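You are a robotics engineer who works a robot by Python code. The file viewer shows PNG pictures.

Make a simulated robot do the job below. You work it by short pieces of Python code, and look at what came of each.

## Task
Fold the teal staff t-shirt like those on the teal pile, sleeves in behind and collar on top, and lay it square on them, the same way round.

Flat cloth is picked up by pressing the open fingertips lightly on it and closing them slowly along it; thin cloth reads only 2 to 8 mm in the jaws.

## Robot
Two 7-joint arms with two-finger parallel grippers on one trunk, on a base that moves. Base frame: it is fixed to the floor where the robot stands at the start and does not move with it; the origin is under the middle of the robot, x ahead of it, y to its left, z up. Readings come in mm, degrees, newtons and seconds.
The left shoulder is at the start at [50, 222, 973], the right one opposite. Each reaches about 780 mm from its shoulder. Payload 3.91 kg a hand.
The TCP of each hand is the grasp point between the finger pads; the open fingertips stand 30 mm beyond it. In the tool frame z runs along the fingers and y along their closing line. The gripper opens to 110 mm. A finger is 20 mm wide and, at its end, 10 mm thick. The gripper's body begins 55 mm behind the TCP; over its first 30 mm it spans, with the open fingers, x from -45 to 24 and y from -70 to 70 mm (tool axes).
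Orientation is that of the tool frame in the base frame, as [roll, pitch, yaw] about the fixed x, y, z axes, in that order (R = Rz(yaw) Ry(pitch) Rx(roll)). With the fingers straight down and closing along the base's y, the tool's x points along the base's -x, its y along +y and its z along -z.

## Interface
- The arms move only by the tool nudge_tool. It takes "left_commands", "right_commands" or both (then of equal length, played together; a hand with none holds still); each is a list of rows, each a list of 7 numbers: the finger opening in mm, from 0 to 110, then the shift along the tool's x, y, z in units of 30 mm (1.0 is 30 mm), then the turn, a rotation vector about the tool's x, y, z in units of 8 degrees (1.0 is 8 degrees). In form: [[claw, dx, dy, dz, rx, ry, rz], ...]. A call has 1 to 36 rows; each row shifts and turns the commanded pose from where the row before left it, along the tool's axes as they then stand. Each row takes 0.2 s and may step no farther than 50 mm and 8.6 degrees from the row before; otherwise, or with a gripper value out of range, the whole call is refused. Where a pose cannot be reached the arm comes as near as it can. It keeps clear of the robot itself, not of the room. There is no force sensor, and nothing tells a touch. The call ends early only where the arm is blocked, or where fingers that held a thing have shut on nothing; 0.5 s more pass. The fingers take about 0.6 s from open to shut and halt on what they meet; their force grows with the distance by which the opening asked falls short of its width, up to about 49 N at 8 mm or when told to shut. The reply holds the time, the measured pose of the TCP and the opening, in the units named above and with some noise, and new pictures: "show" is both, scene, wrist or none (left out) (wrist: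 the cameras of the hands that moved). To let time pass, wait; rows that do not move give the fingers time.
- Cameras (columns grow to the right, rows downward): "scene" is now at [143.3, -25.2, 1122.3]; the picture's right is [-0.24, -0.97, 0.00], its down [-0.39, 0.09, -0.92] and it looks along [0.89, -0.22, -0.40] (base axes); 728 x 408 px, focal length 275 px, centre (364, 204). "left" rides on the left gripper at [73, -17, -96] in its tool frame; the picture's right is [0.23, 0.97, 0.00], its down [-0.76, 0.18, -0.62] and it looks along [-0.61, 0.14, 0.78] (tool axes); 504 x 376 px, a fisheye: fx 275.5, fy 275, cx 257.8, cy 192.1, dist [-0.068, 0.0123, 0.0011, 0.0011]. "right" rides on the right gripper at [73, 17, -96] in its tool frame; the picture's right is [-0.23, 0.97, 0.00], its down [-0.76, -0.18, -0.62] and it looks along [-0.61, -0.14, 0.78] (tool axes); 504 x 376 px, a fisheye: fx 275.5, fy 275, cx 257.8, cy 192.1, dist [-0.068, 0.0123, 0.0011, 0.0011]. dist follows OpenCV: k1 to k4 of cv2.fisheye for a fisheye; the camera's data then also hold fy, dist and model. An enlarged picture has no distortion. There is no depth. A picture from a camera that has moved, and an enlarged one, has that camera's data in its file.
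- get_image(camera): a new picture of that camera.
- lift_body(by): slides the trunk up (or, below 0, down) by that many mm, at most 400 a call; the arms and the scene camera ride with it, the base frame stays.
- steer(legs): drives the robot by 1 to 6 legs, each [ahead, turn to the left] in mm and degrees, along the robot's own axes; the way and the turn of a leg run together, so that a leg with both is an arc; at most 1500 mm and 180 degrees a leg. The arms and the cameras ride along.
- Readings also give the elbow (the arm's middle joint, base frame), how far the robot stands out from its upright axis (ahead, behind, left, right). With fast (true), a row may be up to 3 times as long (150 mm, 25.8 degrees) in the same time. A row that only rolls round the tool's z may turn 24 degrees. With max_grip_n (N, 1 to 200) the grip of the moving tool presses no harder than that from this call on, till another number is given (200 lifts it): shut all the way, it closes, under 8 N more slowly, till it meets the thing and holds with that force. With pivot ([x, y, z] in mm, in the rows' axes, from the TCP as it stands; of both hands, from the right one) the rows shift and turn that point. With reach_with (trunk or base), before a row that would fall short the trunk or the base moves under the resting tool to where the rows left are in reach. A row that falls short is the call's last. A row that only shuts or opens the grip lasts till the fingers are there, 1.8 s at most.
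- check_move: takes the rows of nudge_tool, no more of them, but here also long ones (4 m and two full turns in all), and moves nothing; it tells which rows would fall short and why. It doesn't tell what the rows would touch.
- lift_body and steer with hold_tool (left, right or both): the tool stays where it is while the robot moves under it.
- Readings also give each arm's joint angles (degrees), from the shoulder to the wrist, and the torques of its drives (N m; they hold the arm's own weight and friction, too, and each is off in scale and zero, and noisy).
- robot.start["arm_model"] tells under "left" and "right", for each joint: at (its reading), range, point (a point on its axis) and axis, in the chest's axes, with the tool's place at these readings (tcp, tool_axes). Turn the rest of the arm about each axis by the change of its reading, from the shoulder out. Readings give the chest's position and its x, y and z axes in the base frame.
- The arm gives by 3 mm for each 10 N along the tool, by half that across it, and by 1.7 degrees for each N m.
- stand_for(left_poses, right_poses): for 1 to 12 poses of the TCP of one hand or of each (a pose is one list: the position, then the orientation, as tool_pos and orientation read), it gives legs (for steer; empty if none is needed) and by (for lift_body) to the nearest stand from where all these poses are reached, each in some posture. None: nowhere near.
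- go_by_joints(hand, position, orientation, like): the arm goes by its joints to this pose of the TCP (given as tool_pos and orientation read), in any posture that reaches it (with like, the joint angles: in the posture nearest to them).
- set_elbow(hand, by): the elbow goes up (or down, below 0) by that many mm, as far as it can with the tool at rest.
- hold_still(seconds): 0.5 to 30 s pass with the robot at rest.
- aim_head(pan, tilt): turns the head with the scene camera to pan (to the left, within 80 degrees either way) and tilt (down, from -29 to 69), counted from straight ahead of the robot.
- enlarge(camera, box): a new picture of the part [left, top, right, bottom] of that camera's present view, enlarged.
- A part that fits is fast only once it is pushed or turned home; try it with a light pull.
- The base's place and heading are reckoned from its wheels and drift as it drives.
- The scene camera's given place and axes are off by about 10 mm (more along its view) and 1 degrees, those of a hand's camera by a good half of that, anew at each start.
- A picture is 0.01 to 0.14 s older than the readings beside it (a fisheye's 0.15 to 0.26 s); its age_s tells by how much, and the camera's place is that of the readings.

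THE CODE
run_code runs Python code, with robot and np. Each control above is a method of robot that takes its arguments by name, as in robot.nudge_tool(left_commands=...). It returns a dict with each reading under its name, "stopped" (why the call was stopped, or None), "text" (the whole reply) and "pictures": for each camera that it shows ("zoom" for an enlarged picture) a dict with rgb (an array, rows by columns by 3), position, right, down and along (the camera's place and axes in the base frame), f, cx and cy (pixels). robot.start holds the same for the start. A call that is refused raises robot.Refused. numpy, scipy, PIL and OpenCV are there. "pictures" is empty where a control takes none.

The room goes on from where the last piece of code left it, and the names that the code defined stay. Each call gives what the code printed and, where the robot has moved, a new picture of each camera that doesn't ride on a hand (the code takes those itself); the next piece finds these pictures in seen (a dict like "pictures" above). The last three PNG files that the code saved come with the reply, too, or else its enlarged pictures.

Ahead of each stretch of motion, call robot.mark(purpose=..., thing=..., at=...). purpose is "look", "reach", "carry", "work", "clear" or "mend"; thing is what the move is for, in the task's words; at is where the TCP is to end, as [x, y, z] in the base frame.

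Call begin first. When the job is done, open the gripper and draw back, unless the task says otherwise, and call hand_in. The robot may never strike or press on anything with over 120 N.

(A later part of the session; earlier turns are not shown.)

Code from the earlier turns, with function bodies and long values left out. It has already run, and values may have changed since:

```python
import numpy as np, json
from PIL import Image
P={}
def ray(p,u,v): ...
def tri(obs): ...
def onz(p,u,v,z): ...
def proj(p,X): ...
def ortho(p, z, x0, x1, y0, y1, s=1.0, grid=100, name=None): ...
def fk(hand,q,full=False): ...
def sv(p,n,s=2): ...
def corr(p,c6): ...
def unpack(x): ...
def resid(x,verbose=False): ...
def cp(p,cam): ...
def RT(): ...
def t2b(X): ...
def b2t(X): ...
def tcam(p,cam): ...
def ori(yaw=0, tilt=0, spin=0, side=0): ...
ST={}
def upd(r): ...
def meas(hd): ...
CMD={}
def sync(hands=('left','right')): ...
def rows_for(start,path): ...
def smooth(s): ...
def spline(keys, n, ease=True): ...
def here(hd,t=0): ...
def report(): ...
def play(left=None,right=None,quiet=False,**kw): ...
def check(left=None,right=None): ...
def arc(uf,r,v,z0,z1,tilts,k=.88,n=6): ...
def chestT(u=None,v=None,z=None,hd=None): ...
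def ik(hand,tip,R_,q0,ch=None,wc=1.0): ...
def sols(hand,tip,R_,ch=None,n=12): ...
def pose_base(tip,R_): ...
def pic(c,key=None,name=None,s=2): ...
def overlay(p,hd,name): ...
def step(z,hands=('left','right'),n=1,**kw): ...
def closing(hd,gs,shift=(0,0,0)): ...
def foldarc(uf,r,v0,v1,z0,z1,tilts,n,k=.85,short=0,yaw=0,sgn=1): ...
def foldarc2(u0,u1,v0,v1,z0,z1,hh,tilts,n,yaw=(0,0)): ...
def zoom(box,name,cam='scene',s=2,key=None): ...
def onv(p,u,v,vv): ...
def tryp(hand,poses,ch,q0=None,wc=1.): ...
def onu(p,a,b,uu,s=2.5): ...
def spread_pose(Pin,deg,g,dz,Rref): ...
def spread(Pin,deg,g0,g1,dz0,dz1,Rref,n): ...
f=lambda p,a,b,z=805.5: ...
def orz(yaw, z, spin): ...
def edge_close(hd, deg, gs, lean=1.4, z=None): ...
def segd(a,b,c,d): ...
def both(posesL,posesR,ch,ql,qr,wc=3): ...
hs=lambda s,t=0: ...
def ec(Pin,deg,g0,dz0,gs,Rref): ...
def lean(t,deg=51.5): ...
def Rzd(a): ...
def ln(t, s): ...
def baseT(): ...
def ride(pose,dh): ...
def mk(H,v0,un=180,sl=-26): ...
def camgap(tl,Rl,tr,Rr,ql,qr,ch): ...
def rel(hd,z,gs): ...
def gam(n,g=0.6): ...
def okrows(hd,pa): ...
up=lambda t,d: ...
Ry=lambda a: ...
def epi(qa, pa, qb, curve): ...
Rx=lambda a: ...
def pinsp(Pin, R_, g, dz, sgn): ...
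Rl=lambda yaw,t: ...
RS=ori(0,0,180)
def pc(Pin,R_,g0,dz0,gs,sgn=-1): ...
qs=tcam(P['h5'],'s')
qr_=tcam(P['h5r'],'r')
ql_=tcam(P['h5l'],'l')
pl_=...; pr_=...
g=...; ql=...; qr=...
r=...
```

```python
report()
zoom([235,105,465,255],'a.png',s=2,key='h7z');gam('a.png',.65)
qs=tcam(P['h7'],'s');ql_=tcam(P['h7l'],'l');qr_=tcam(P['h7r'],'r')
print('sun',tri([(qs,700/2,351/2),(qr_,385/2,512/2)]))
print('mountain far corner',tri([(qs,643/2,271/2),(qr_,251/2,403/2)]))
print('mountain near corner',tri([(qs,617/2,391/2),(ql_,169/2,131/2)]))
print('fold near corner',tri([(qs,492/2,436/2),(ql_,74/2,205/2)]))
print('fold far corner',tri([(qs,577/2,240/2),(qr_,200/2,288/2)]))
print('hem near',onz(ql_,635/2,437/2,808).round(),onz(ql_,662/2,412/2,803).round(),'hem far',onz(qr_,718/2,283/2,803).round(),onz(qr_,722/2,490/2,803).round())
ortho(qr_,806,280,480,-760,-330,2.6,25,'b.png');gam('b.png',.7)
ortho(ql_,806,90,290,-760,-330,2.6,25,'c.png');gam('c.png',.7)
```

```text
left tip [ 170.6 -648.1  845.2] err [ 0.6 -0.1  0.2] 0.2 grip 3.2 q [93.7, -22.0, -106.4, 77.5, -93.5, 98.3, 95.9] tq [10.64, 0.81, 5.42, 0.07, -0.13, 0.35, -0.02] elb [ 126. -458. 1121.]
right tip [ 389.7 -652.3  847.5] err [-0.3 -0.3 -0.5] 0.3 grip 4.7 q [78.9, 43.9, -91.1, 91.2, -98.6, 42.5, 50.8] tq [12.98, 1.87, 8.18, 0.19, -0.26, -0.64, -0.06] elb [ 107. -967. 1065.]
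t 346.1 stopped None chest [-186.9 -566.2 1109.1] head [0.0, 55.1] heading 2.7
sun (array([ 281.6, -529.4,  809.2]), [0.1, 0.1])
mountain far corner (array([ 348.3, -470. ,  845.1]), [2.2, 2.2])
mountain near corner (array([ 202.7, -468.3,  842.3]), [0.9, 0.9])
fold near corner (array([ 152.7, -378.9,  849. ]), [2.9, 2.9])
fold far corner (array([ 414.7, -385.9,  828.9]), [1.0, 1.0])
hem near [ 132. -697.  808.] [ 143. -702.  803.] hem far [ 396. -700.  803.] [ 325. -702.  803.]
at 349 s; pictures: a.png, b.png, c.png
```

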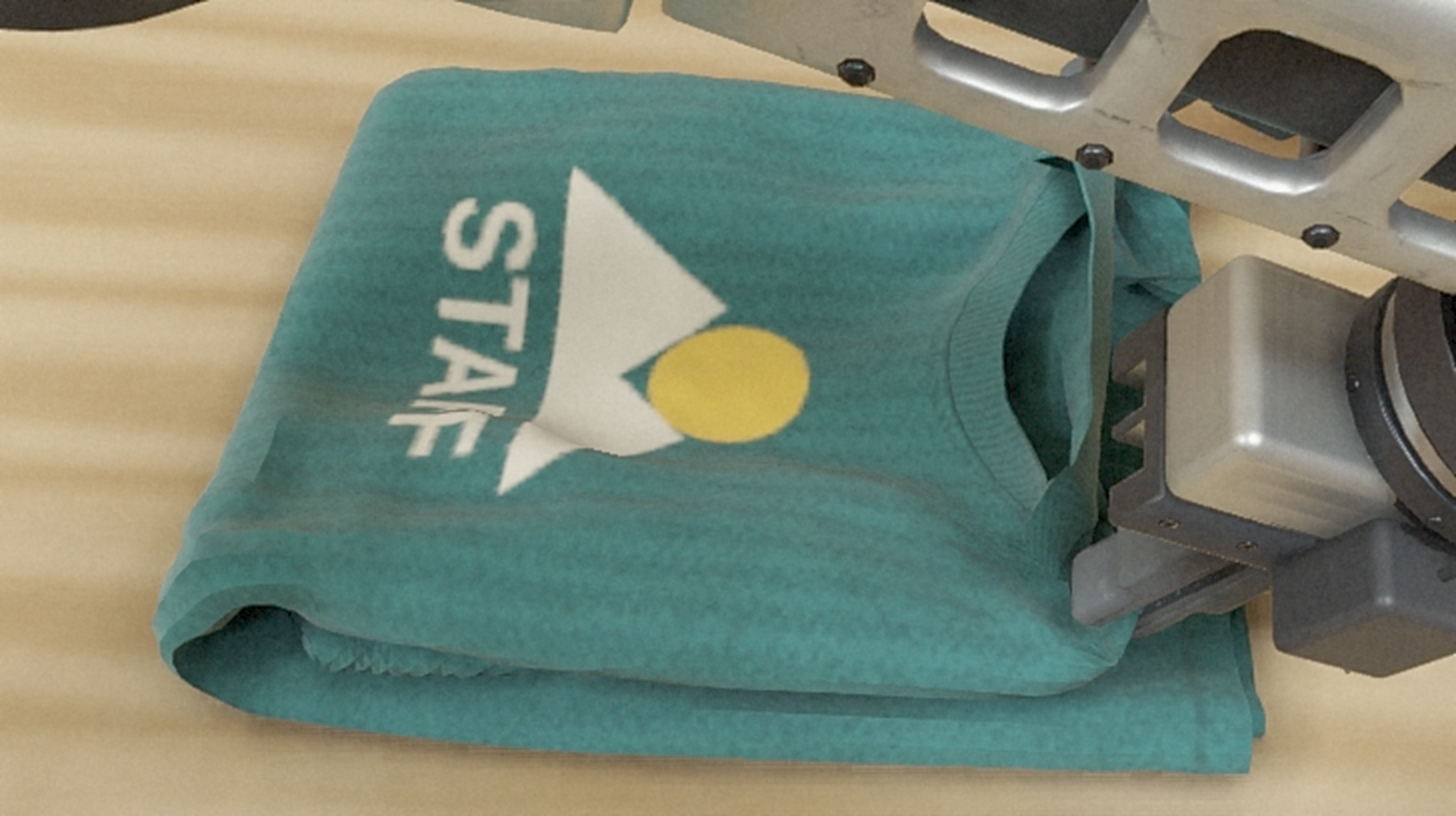

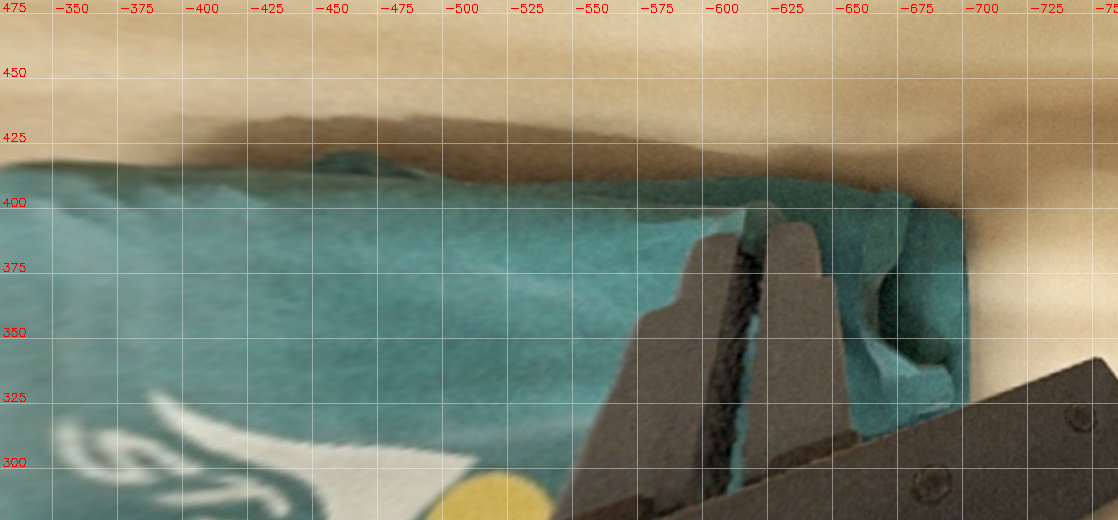

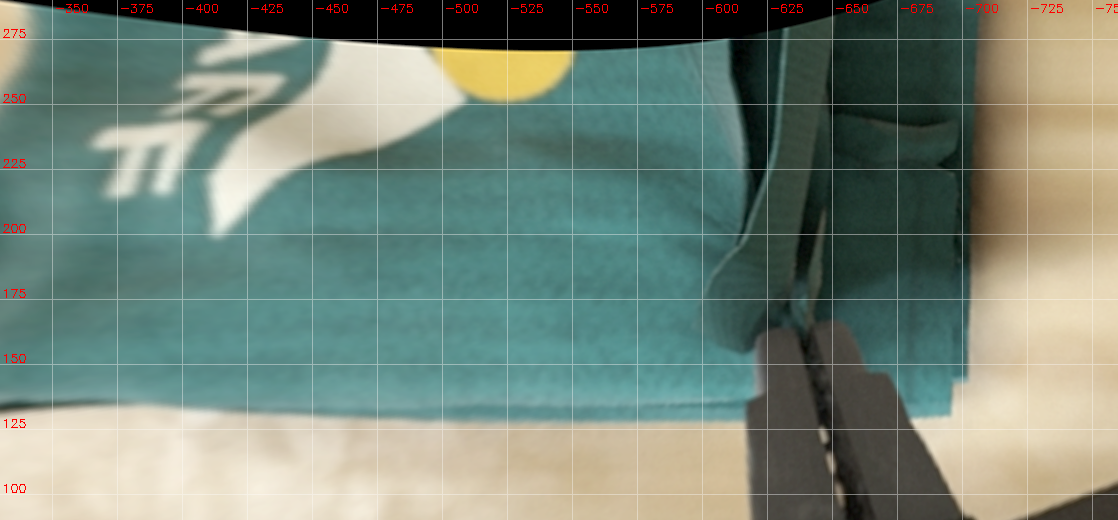

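```python
kl=[here('left'),(1,(170,-660,820),ln(14,18),0)];kr=[here('right'),(1,(390,-663,823),ln(27,26),0)]
pl_,pr_=spline(kl,5),spline(kr,5)
pl_+=[(np.array([170,-664,818.]),ln(14,14),12),(np.array([170,-669,816.]),ln(14,10),22),(np.array([170,-673,815.]),ln(14,6),30)]
pr_+=[(np.array([390,-667,821.]),ln(27,20),12),(np.array([390,-672,819.]),ln(27,13),22),(np.array([390,-676,817.]),ln(27,7),30)]
print(okrows('left',pl_),okrows('right',pr_))
r=check(pl_,pr_)
if 'every row' in r['text']:
    robot.mark(purpose='work',thing='teal staff t-shirt, half fold',at=pose_base(*pl_[-1][:2])[0])
    r=play(pl_,pr_)
    if r['stopped']: sync()
    p=pic('scene','h8');zoom([235,105,485,255],'a.png',s=2,key='h8z');gam('a.png',.65)
    pl=pic('left','h8l','b.png',2);gam('b.png',.7);pr=pic('right','h8r','c.png',2);gam('c.png',.7)
```

```text
(np.float64(6.4), np.float64(3.9)) (np.float64(6.3), np.float64(6.5))
every row is in reach
left tip [ 170.5 -673.3  815.1] err [ 0.5 -0.3  0.1] 0.3 grip 30.2 q [90.3, -14.0, -105.7, 88.0, -102.4, 82.6, 101.6] tq [10.95, -0.41, 5.81, 0.21, -0.26, 0.08, -0.05] elb [ 141. -419. 1105.]
right tip [ 389.8 -676.1  816.9] err [-0.2 -0.1 -0.1] 0.3 grip 30.6 q [82.9, 36.2, -98.4, 91.8, -119.0, 59.4, 67.9] tq [12.17, 0.83, 7.31, -0.38, -0.65, -0.2, -0.09] elb [ 131. -933. 1075.]
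t 351.4 stopped None chest [-187.1 -566.2 1109.1] head [0.0, 55.1] heading 2.7
at 351 s; pictures: scene, a.png, b.png, c.png
```

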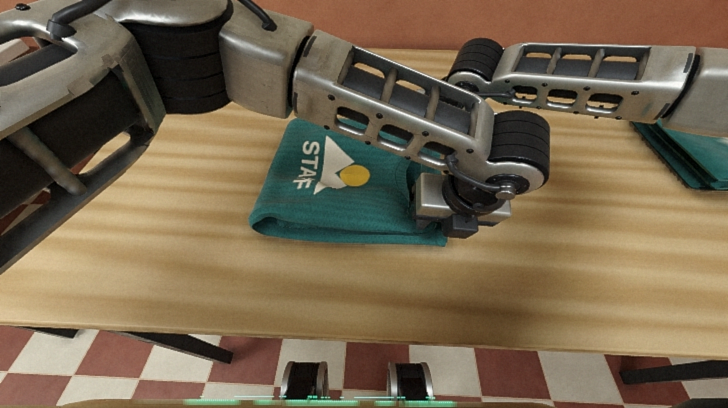

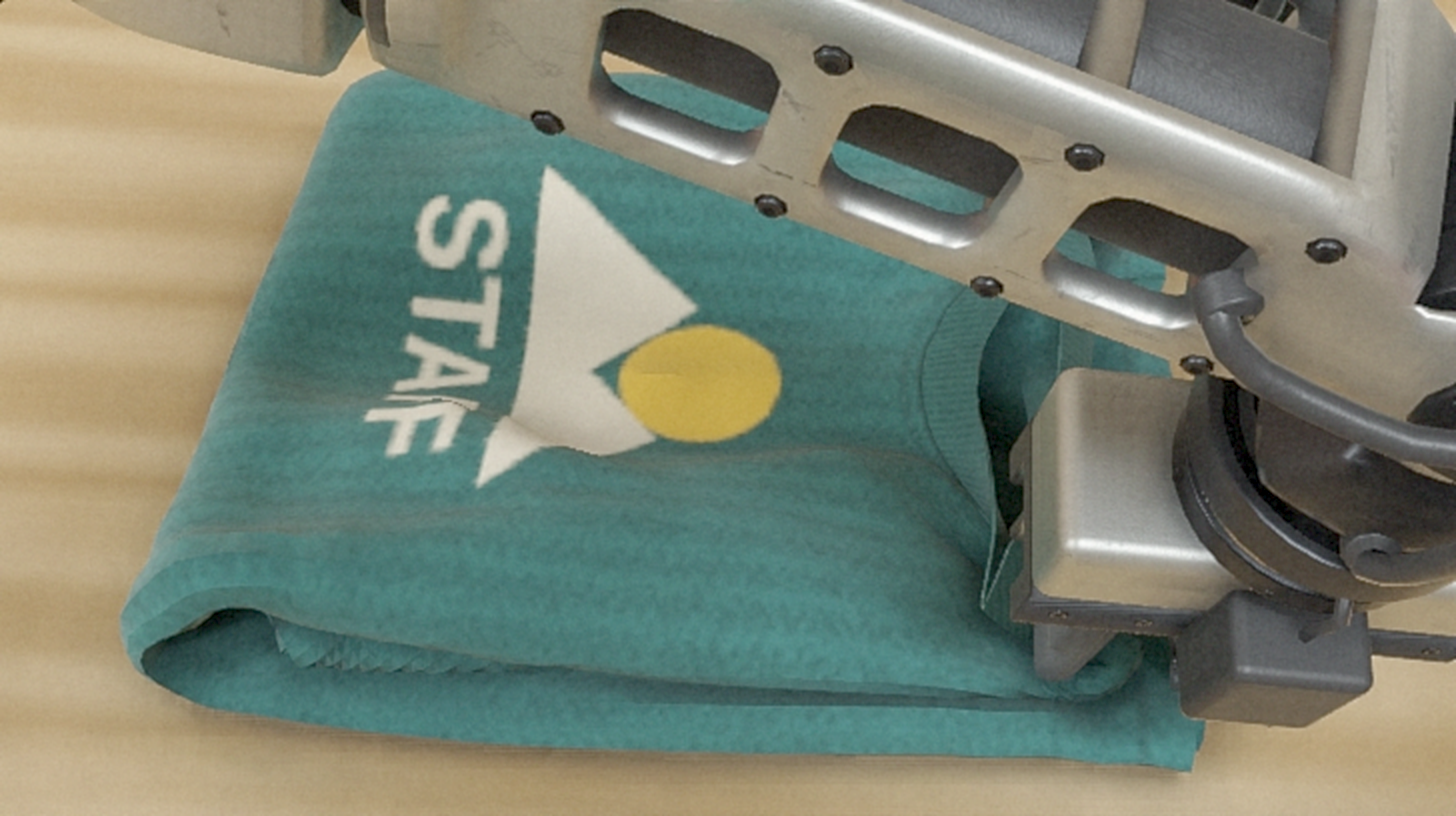

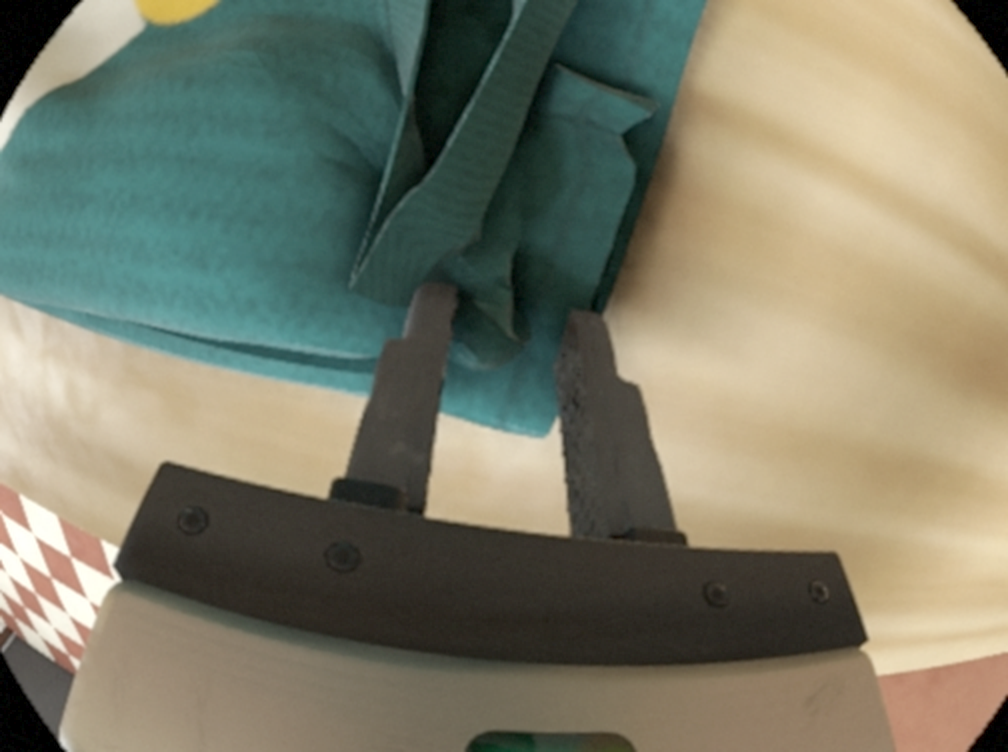

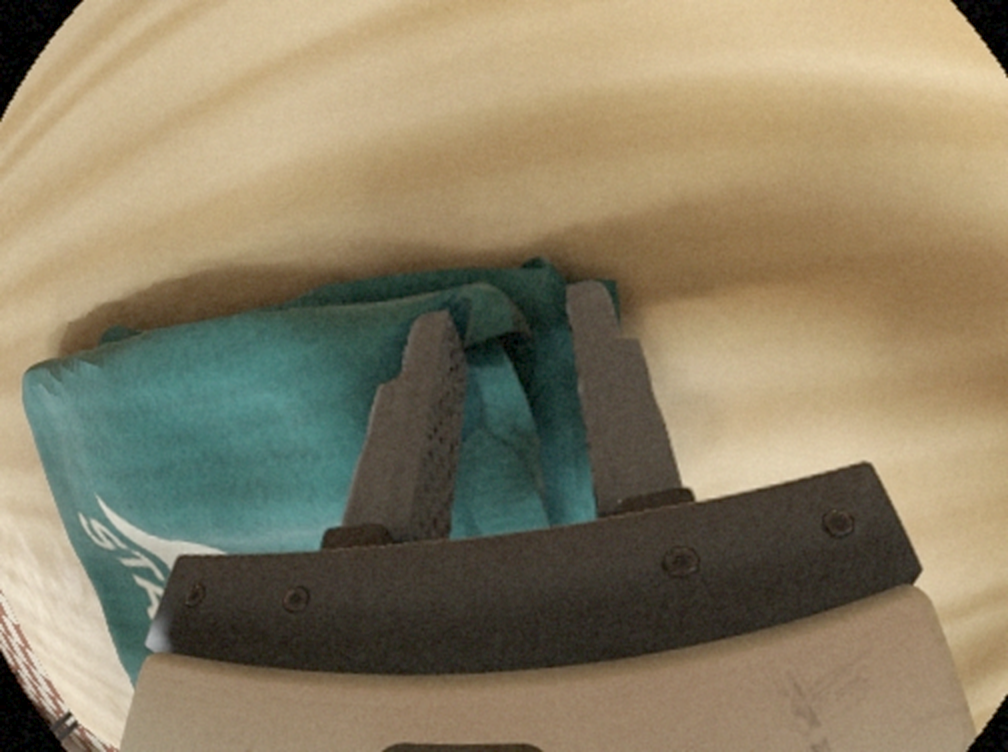

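```python
qs=tcam(P['h8z'],'s');ql_=tcam(P['h8l'],'l');qr_=tcam(P['h8r'],'r')
print('near collar tip',tri([(qs,985/2,610/2),(ql_,353/2,286/2)]))
print('near tuft',tri([(qs,1142/2,660/2),(ql_,524/2,342/2)]))
print('mountain near corner',tri([(qs,477/2,488/2),(ql_,0/2,150/2)]))
zoom([170,110,330,230],'a.png',cam='right',s=2);gam('a.png',.6)
zoom([140,60,330,230],'b.png',cam='left',s=2);gam('b.png',.6)
```

```text
near collar tip (array([ 175.5, -632.5,  833.3]), [0.6, 0.6])
near tuft (array([ 167.1, -679.9,  823.6]), [0.2, 0.2])
mountain near corner (array([ 207.3, -475.6,  840.9]), [0.4, 0.4])
at 351 s; pictures: a.png, b.png
```

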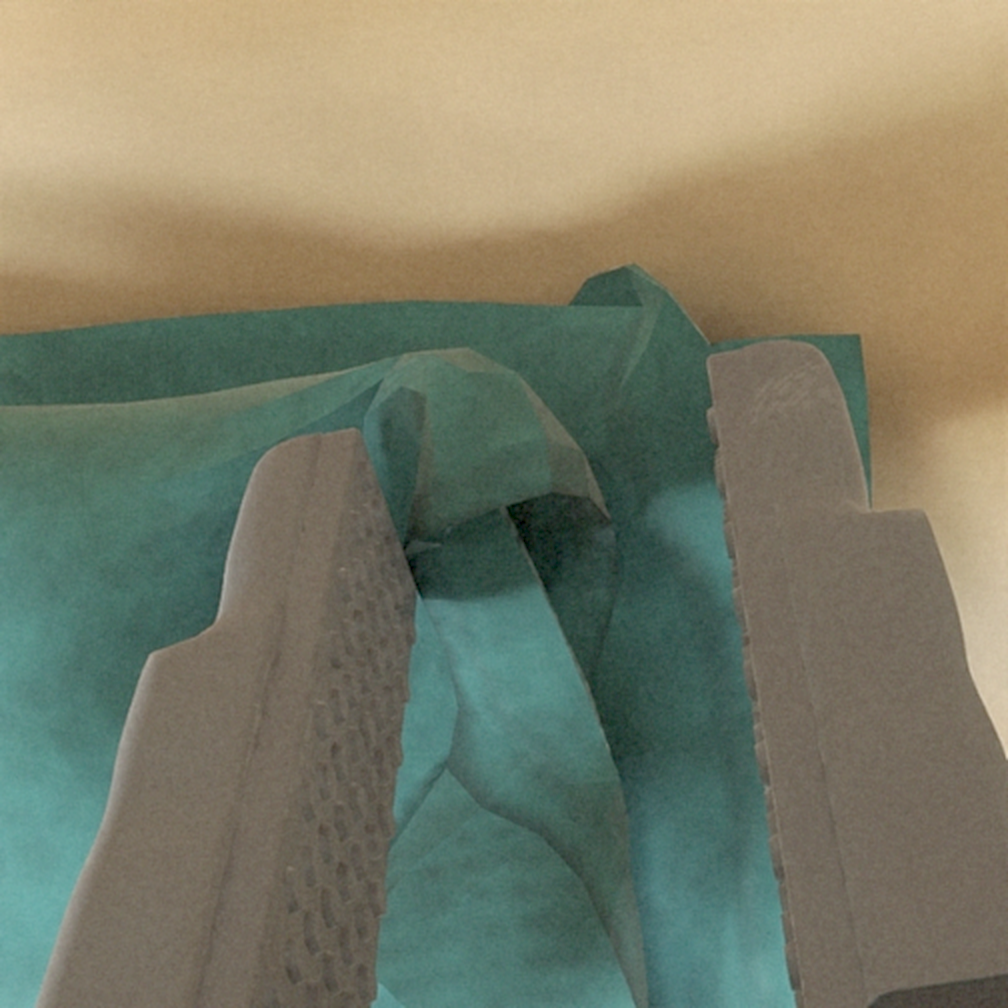

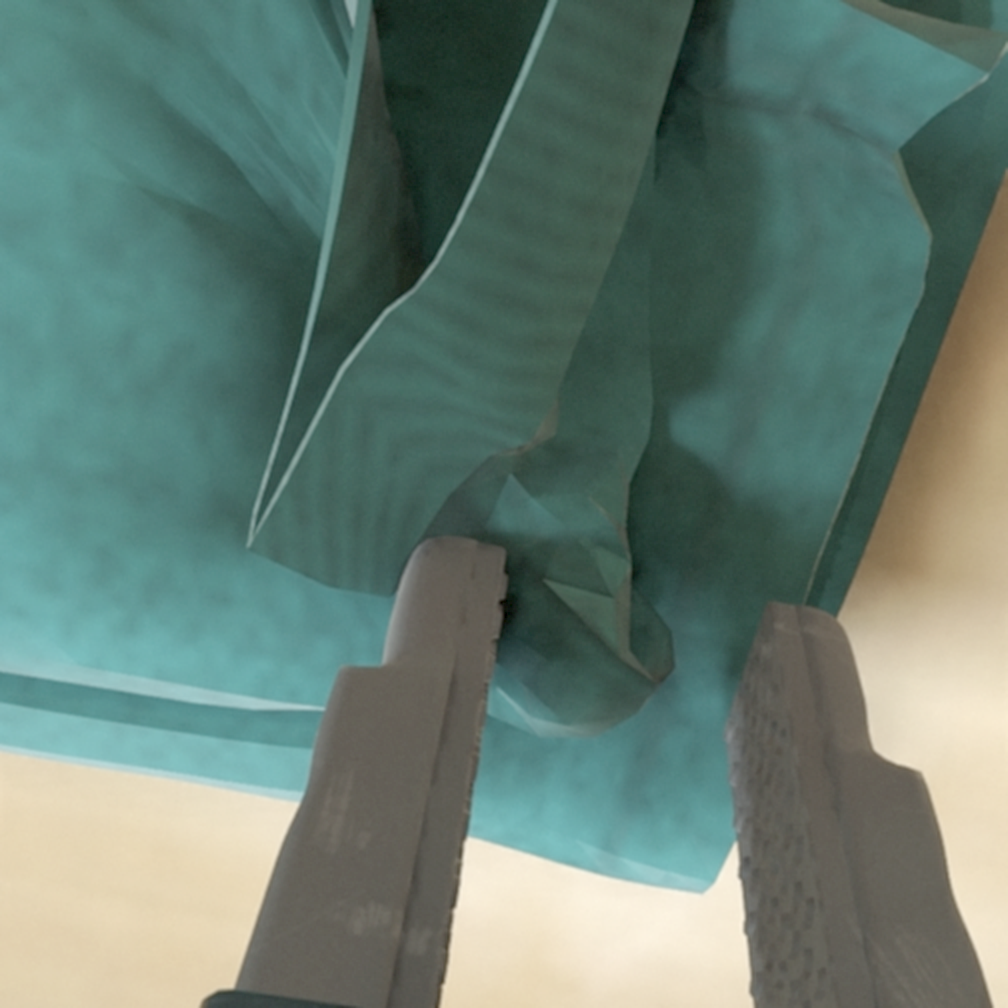

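```python
PinL=np.array([178,-597,808.6]);PinR=np.array([376,-600,808.6])
tl=pinsp(PinL,RS,7,1.2,1);tr=pinsp(PinR,RS,7,1.2,1);print(tl[0],tr[0])
pL,RL_=CMD['left'];pR,RR_=CMD['right']
kl=[here('left'),(.3,pL+[0,4,40],ln(10,4),26),(.68,tl[0]+[0,-4,48],ln(3,0),7),(1,)+tl]
kr=[here('right'),(.3,pR+[-2,4,40],ln(19,5),26),(.68,tr[0]+[0,-4,48],ln(4,0),7),(1,)+tr]
pl_,pr_=spline(kl,14),spline(kr,14)
print(okrows('left',pl_),okrows('right',pr_))
r=check(pl_,pr_)
if 'every row' in r['text']:
    robot.mark(purpose='work',thing='teal staff t-shirt, collar',at=pose_base(*tl[:2])[0])
    r=play(pl_,pr_)
    if r['stopped']: sync()
    pl=pic('left','u1l','a.png',2);gam('a.png',.7);pr=pic('right','u1r','b.png',2);gam('b.png',.7)
```

```text
[ 178.         -605.47879708  809.2       ] [ 376.         -608.47879708  809.2       ]
(np.float64(19.8), np.float64(1.9)) (np.float64(19.7), np.float64(3.7))
every row is in reach
left tip [ 177.8 -605.6  810.6] err [-0.2 -0.1  1.4] 0.2 grip 6.8 q [85.6, 7.8, -99.7, 97.5, -95.7, 76.2, 87.8] tq [11.12, 0.09, 4.8, 1.05, -0.04, -0.05, 0.0] elb [ 147. -306. 1080.]
right tip [ 375.9 -608.8  810.6] err [-0.1 -0.3  1.4] 0.4 grip 6.8 q [85.0, 7.6, -97.7, 52.5, -91.7, 83.2, 48.1] tq [12.48, -0.1, 4.36, -0.52, -0.19, -0.12, -0.18] elb [ 170. -791. 1077.]
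t 354.7 stopped None chest [-187.5 -566.4 1106.2] head [0.0, 55.1] heading 2.7
at 355 s; pictures: scene, a.png, b.png
```

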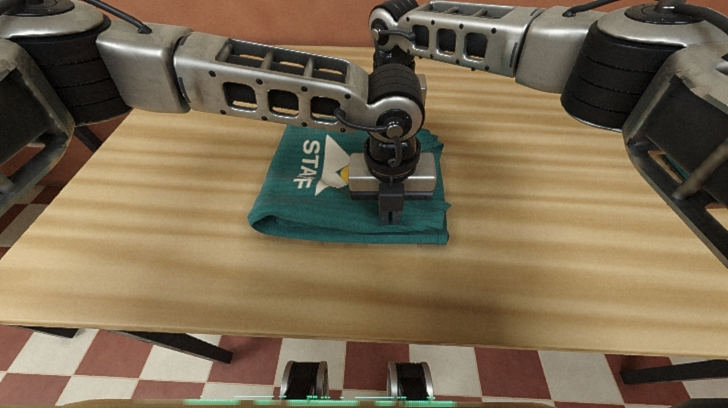

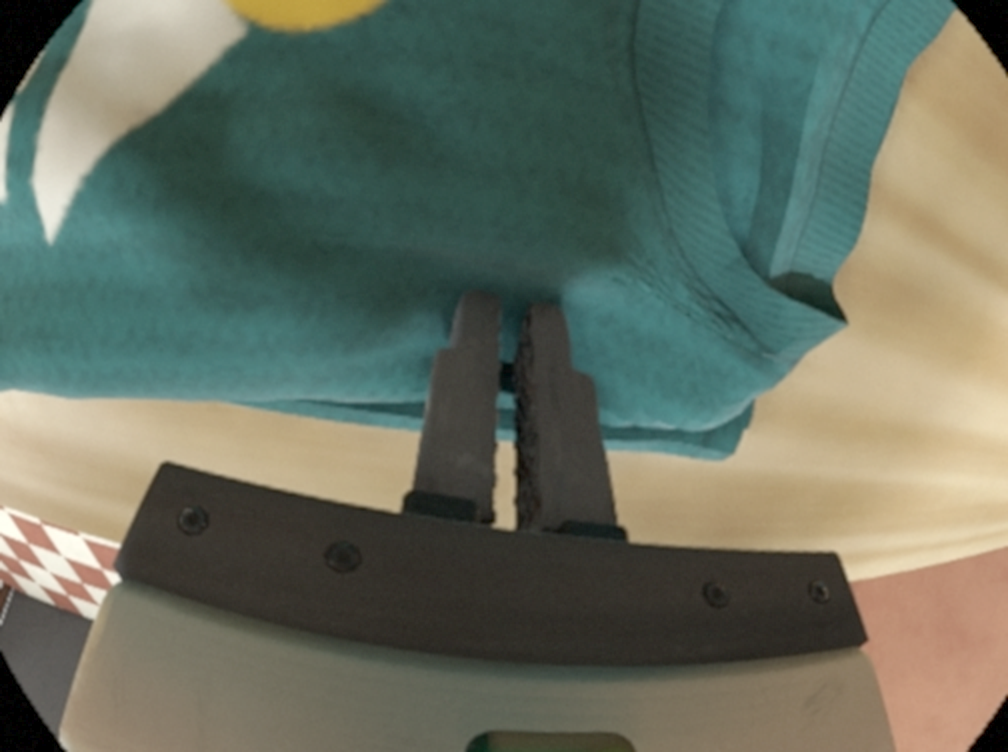

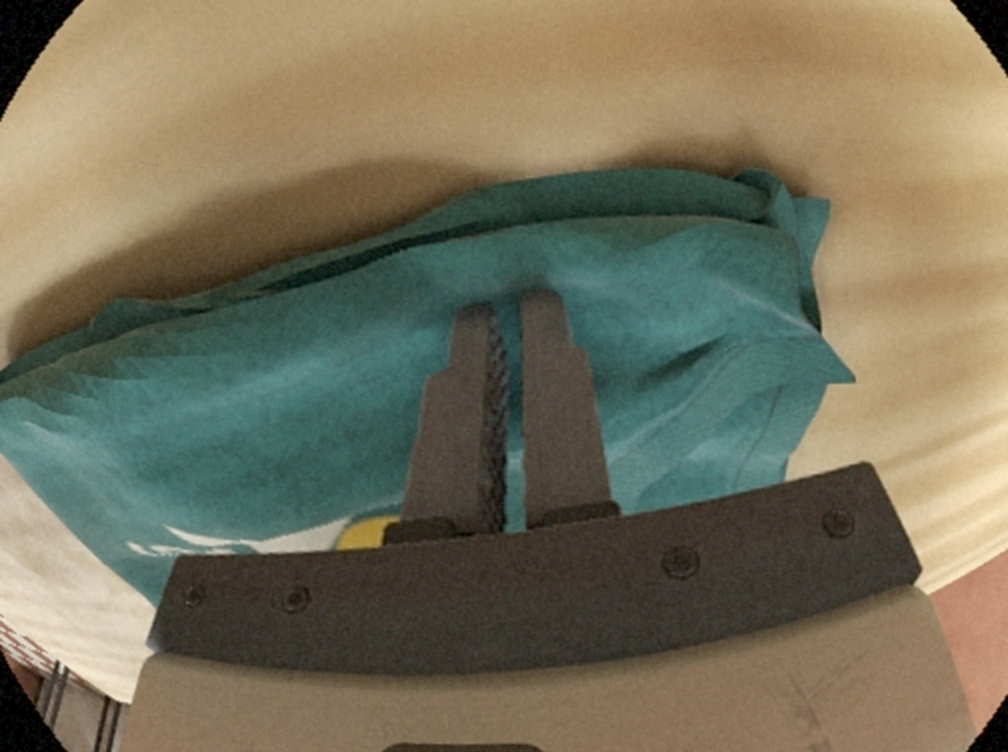

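```python
p=pic('scene','u1');ql_=tcam(P['u1l'],'l');qr_=tcam(P['u1r'],'r');qs=tcam(p,'s')
z=zoom([400,115,480,255],'a.png',s=2,key='u1z');gam('a.png',.6)
im=np.hstack([ortho(ql_,z_,110,260,-750,-620,4,25) for z_ in(803,820)]);Image.fromarray(im).save('b.png');gam('b.png',.65)
im=np.hstack([ortho(qr_,z_,300,450,-750,-620,4,25) for z_ in(803,820)]);Image.fromarray(im).save('c.png');gam('c.png',.65)
print('near tip',tri([(qs,449.5,204.5),(ql_,847/2,323/2)]))
```

```text
near tip (array([ 207.6, -705.6,  828. ]), [1.1, 1.1])
at 355 s; pictures: a.png, b.png, c.png
```

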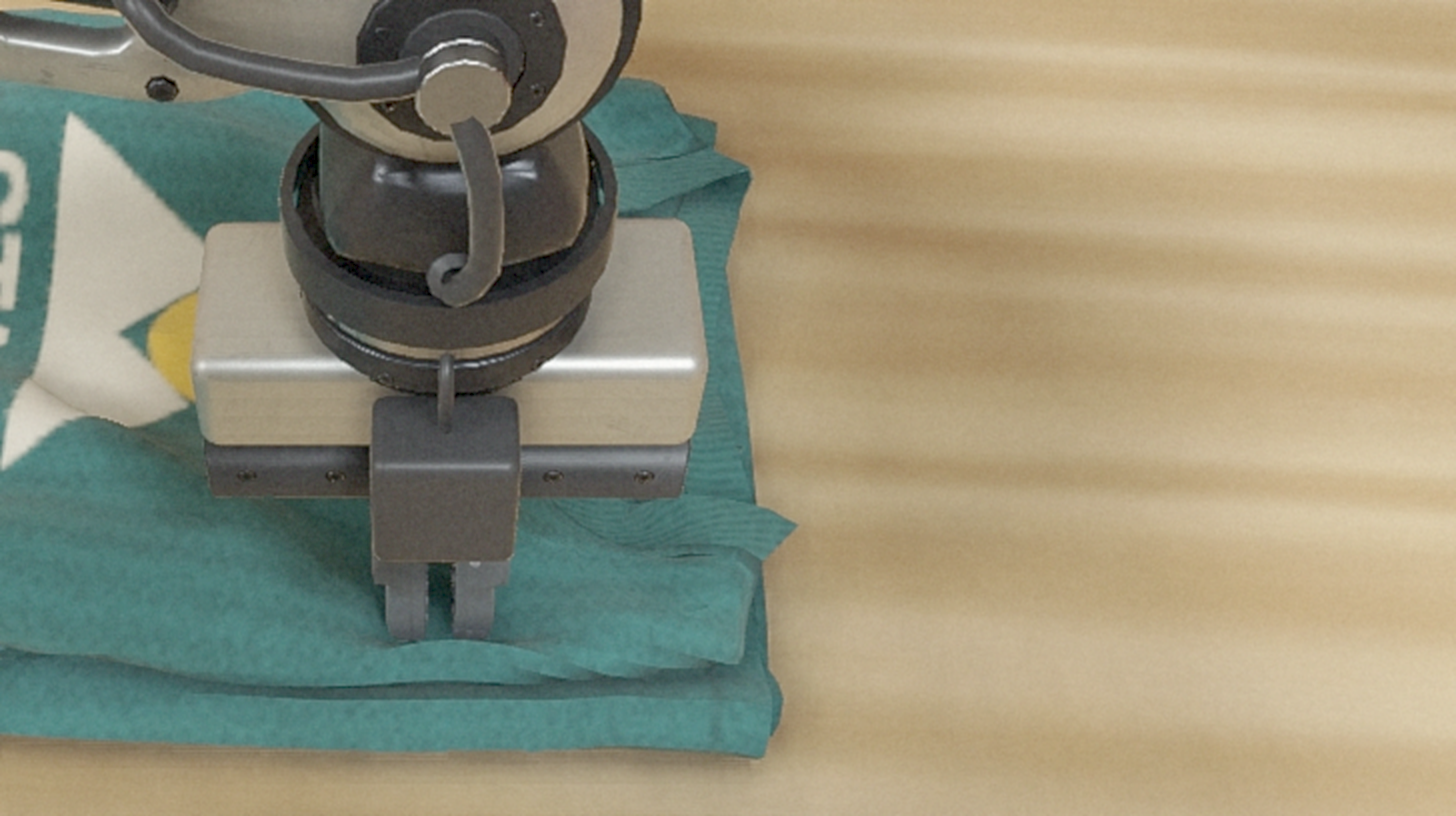

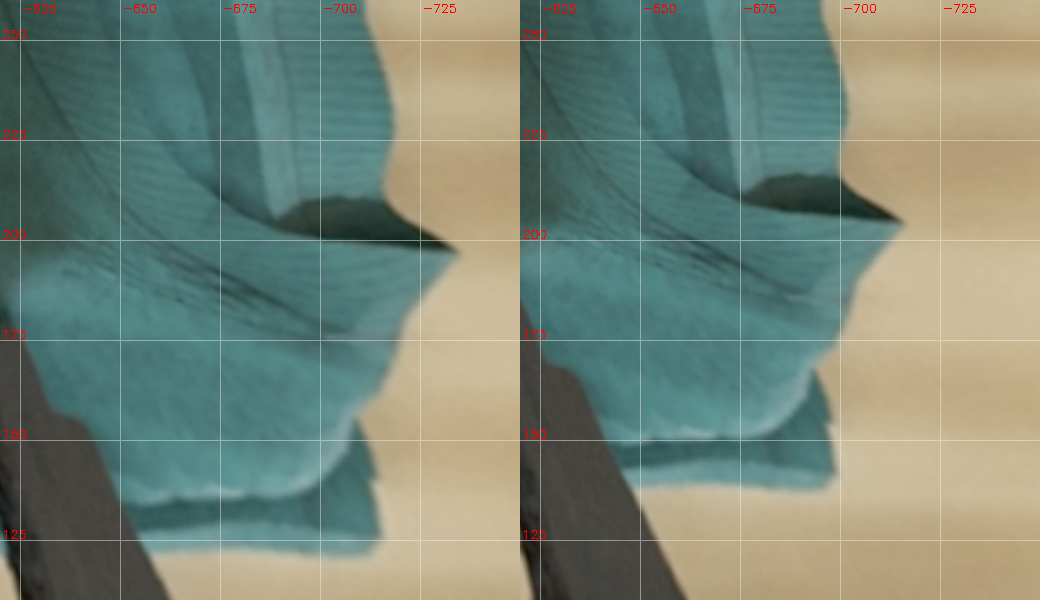

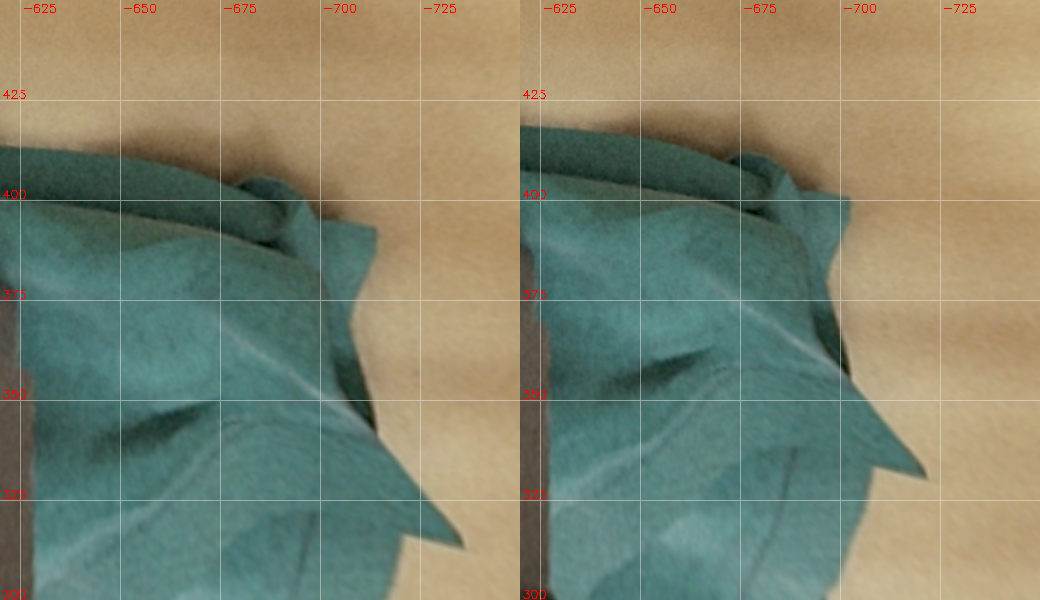

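```python
PinL=np.array([171,-651,809.0]);PinR=np.array([377,-651,809.0])
tl=pinsp(PinL,RS,54,-7.5,1);tr=pinsp(PinR,RS,54,-7.5,1);print(tl[0],tr[0])
pL,RL_=CMD['left'];pR,RR_=CMD['right']
kl=[here('left'),(.28,pL+[0,-4,30],RS,10),(.68,)+up(tl,36),(1,)+tl]
kr=[here('right'),(.28,pR+[0,-4,30],RS,10),(.68,)+up(tr,36),(1,)+tr]
pl_,pr_=spline(kl,13),spline(kr,13)
print(okrows('left',pl_),okrows('right',pr_))
r=check(pl_,pr_)
if 'every row' in r['text']:
    robot.mark(purpose='reach',thing='folded teal staff t-shirt, collar end',at=pose_base(*tl[:2])[0])
    r=play(pl_,pr_)
    if r['stopped']: sync()
    pl=pic('left','t1l');pr=pic('right','t1r')
    overlay(pl,'left','a.png');overlay(pr,'right','b.png');gam('a.png',.65);gam('b.png',.65)
    zoom([385,195,485,255],'c.png',s=1.8);gam('c.png')
```

```text
[ 171.         -682.77951384  805.25      ] [ 377.         -682.77951384  805.25      ]
(np.float64(25.9), np.float64(1.6)) (np.float64(24.8), np.float64(1.6))
every row is in reach
left tip [ 171.3 -682.7  806.2] err [0.3 0.  0.9] 0.3 grip 54.4 q [86.3, -15.7, -102.5, 73.6, -90.4, 84.5, 87.0] tq [10.64, -1.01, 4.96, 0.29, -0.05, -0.05, -0.09] elb [ 138. -427. 1085.]
right tip [ 376.8 -682.9  806. ] err [-0.2 -0.1  0.8] 0.3 grip 54.4 q [82.2, 26.0, -92.9, 64.7, -88.4, 76.9, 40.8] tq [13.1, 0.71, 5.74, -0.36, -0.03, -0.14, -0.12] elb [ 153. -885. 1069.]
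t 358.0 stopped None chest [-187.3 -566.2 1107.2] head [0.0, 55.1] heading 2.7
at 359 s; pictures: scene, a.png, b.png, c.png
```

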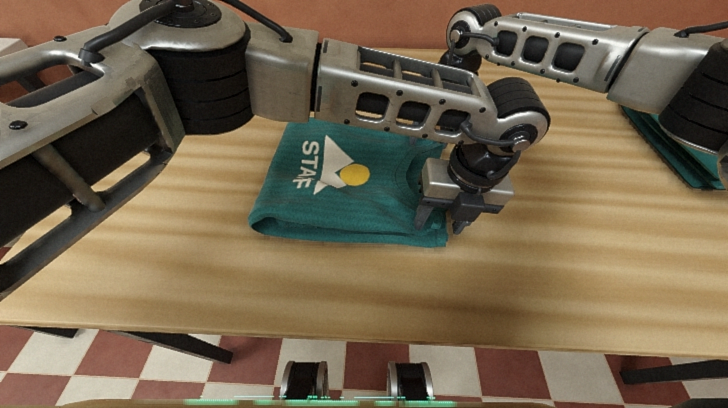

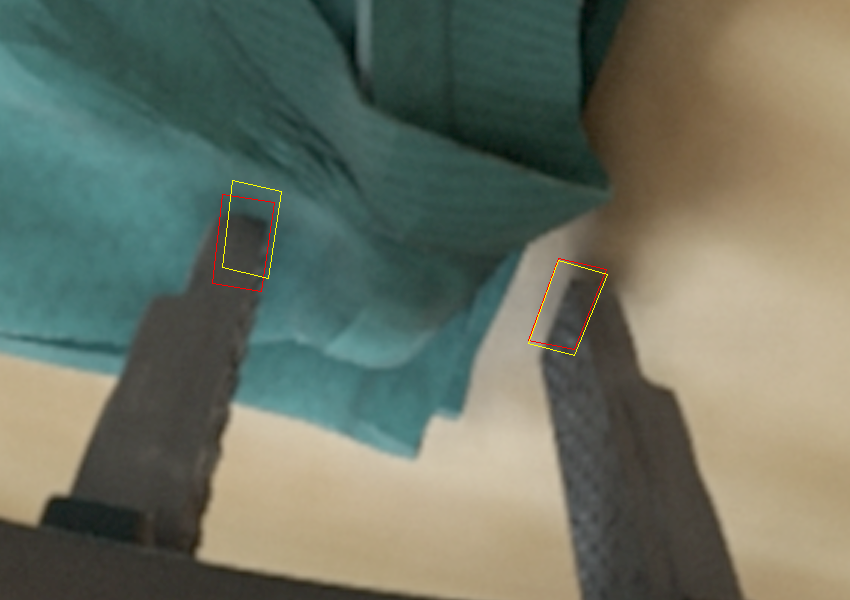

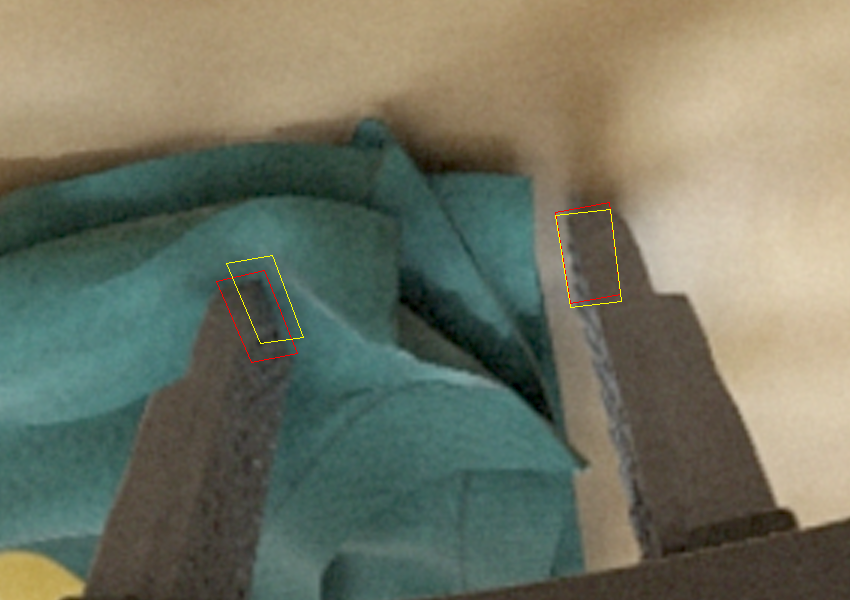

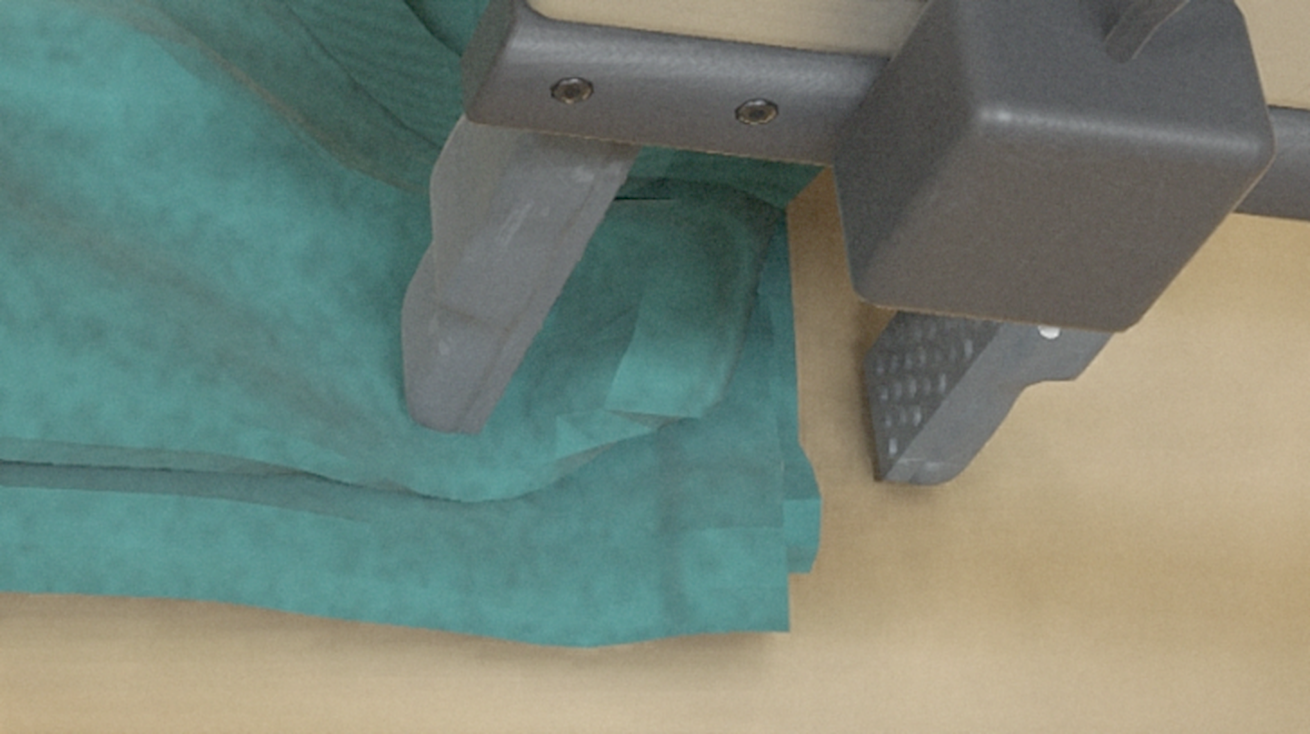

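```python
PinL=np.array([171,-651,808.3]);PinR=np.array([377,-645,808.3])
def pcl(Pin,gs,dz=-6.8):
    out=[]
    for g in gs:
        ge=max(g,13);t,Rn,_=pinsp(Pin,RS,ge,dz*min(1,(ge+10)/38),1);out.append((t,Rn,g))
    return out
a=pinsp(PinR+[0,0,5],RS,60,-8,1);b=pinsp(PinR,RS,60,-6.8,1)
pr_=[up(here('right')[1:],4),a,b]+pcl(PinR,[54,49,44,39,34,29,24,20,16,0,0])
pl_=pcl(PinL,[54,54,54,50,45,40,36,32,28,24,20,16,0,0])
print(okrows('left',pl_),okrows('right',pr_))
r=check(pl_,pr_)
if 'every row' in r['text']:
    robot.mark(purpose='reach',thing='folded teal staff t-shirt, collar end',at=pose_base(*pl_[-1][:2])[0])
    r=play(pl_,pr_)
    pl_=spline([here('left'),(1,CMD['left'][0]+[0,8,60],ln(0,6),0)],5);pr_=spline([here('right'),(1,CMD['right'][0]+[0,8,60],ln(0,6),0)],5)
    robot.mark(purpose='carry',thing='folded teal staff t-shirt',at=pose_base(*pl_[-1][:2])[0])
    r=play(pl_,pr_)
    pl=pic('left','t2l');pr=pic('right','t2r')
    overlay(pl,'left','a.png');overlay(pr,'right','b.png');gam('a.png',.65);gam('b.png',.65)
    zoom([245,125,485,260],'c.png',s=1.9);gam('c.png')
```

```text
(np.float64(2.2), np.float64(1.0)) (np.float64(4.4), np.float64(1.2))
every row is in reach
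left tip [ 170.6 -662.5  807.7] err [-0.4 -0.2  1.5] 0.4 grip 7.2 q [87.4, -14.9, -103.7, 75.3, -89.9, 87.2, 87.5] tq [10.97, 0.25, 4.81, 0.24, 0.05, 0.23, -0.11] elb [ 139. -423. 1089.]
right tip [ 376.7 -656.1  811.2] err [-0.3  0.2  5. ] 0.2 grip 6.8 q [81.6, 24.3, -91.1, 64.1, -87.0, 75.4, 41.5] tq [10.44, -0.1, 3.76, -0.54, -0.31, -0.18, -0.14] elb [ 155. -876. 1066.]
t 366.6 stopped None chest [-187.9 -566.2 1107.1] head [0.0, 55.1] heading 2.7
left tip [ 171.3 -654.5  866.5] err [ 0.3 -0.2  0.2] 0.2 grip 4.7 q [93.0, -8.6, -97.1, 83.7, -86.4, 88.8, 89.1] tq [11.72, 0.62, 6.51, 0.3, -0.15, -0.05, -0.02] elb [ 146. -392. 1120.]
right tip [ 376.3 -648.3  865.4] err [-0.7  0.  -0.9] 0.3 grip 6.5 q [88.0, 22.0, -91.0, 65.1, -86.7, 83.0, 45.6] tq [14.45, 0.7, 7.01, -0.3, 0.04, -0.15, -0.12] elb [ 161. -865. 1097.]
t 368.3 stopped None chest [-187.  -566.2 1107. ] head [0.0, 55.1] heading 2.7
at 369 s; pictures: scene, a.png, b.png, c.png
```

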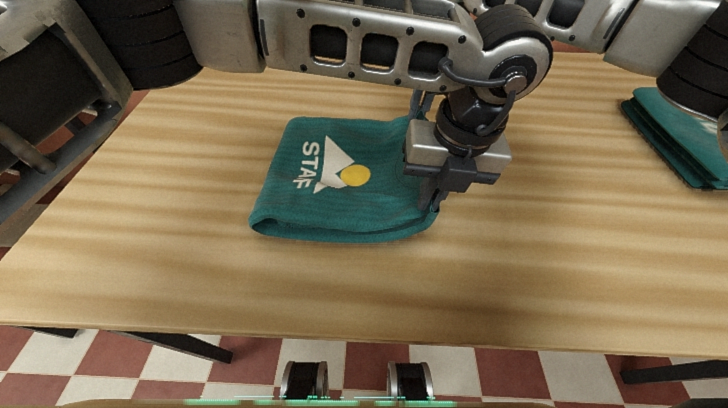

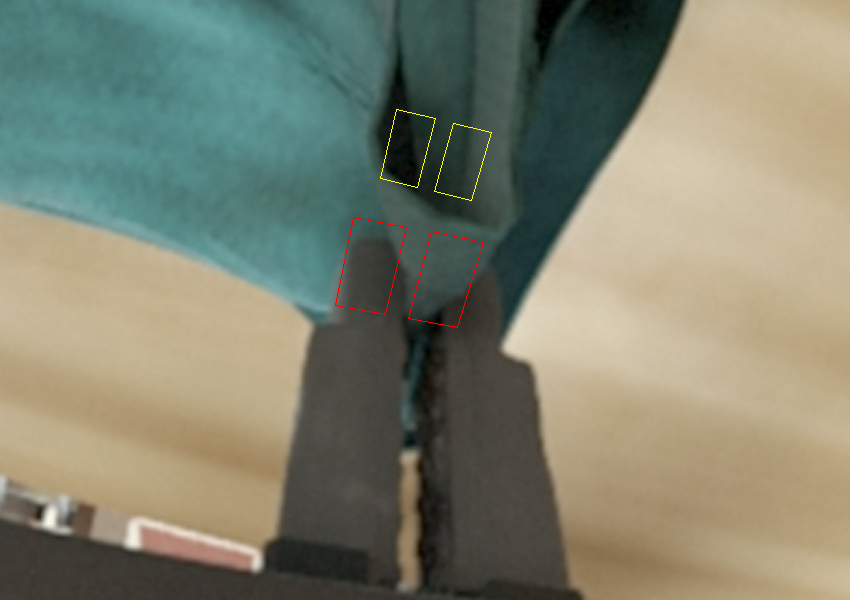

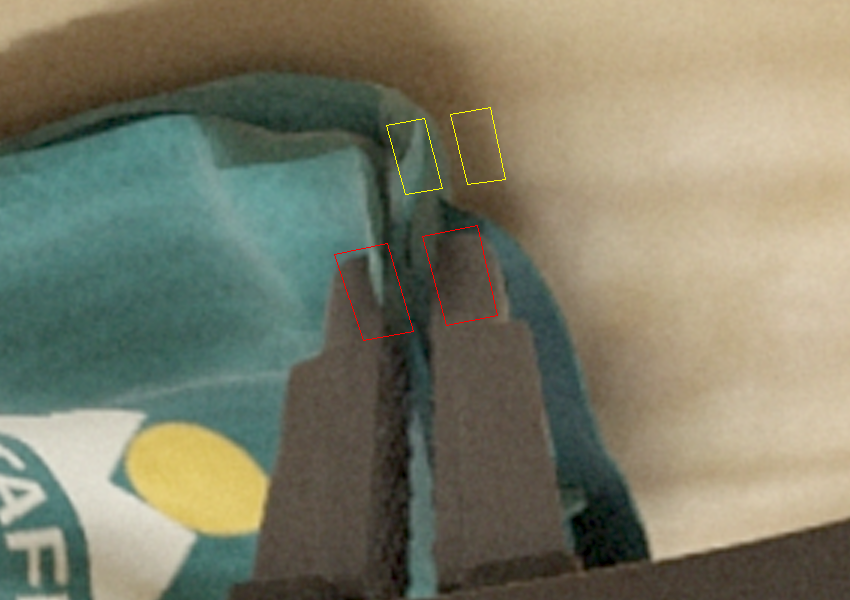

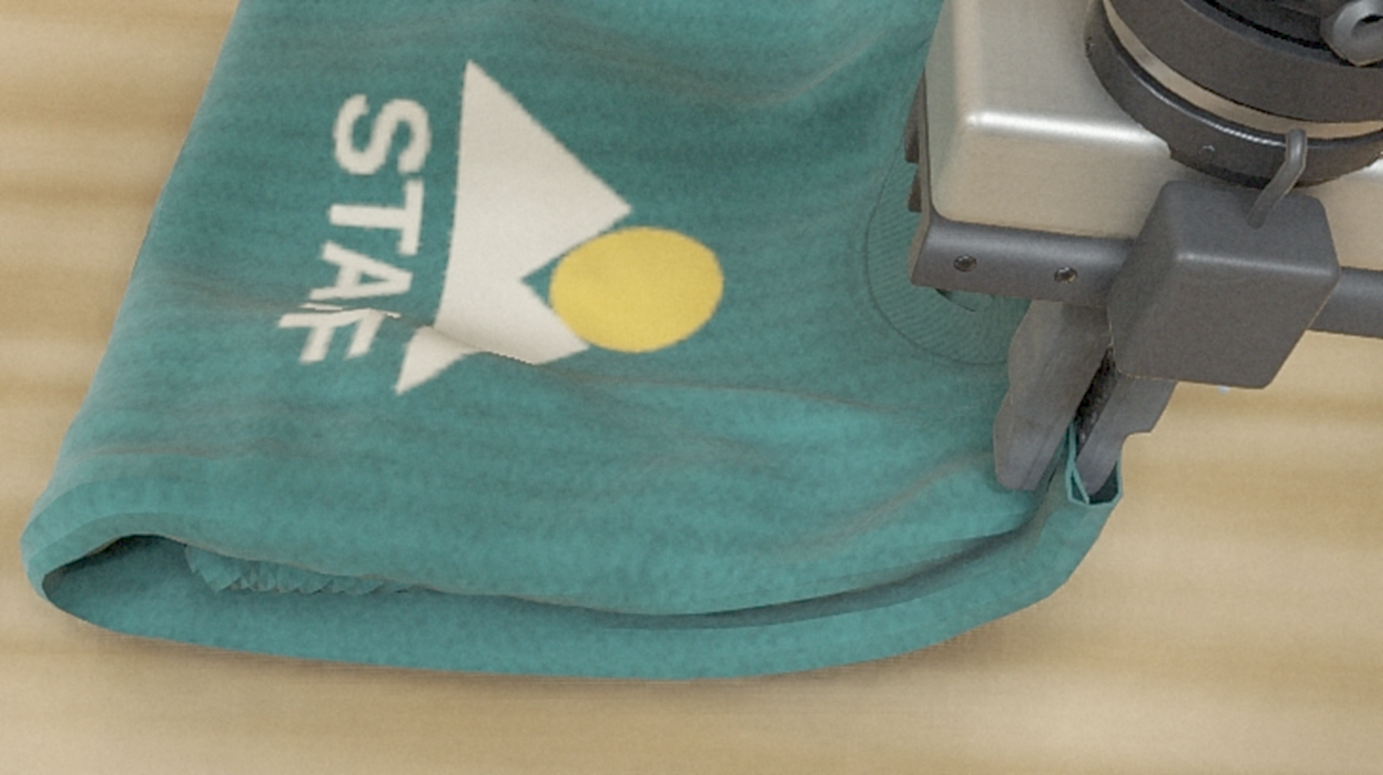

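```python
zoom([405,180,460,230],'a.png',s=1.8);gam('a.png',.55)
zoom([190,60,370,240],'b.png',cam='left',s=2);gam('b.png',.55)
zoom([190,70,370,250],'c.png',cam='right',s=2);gam('c.png',.55)
```

```text
at 369 s; pictures: a.png, b.png, c.png
```

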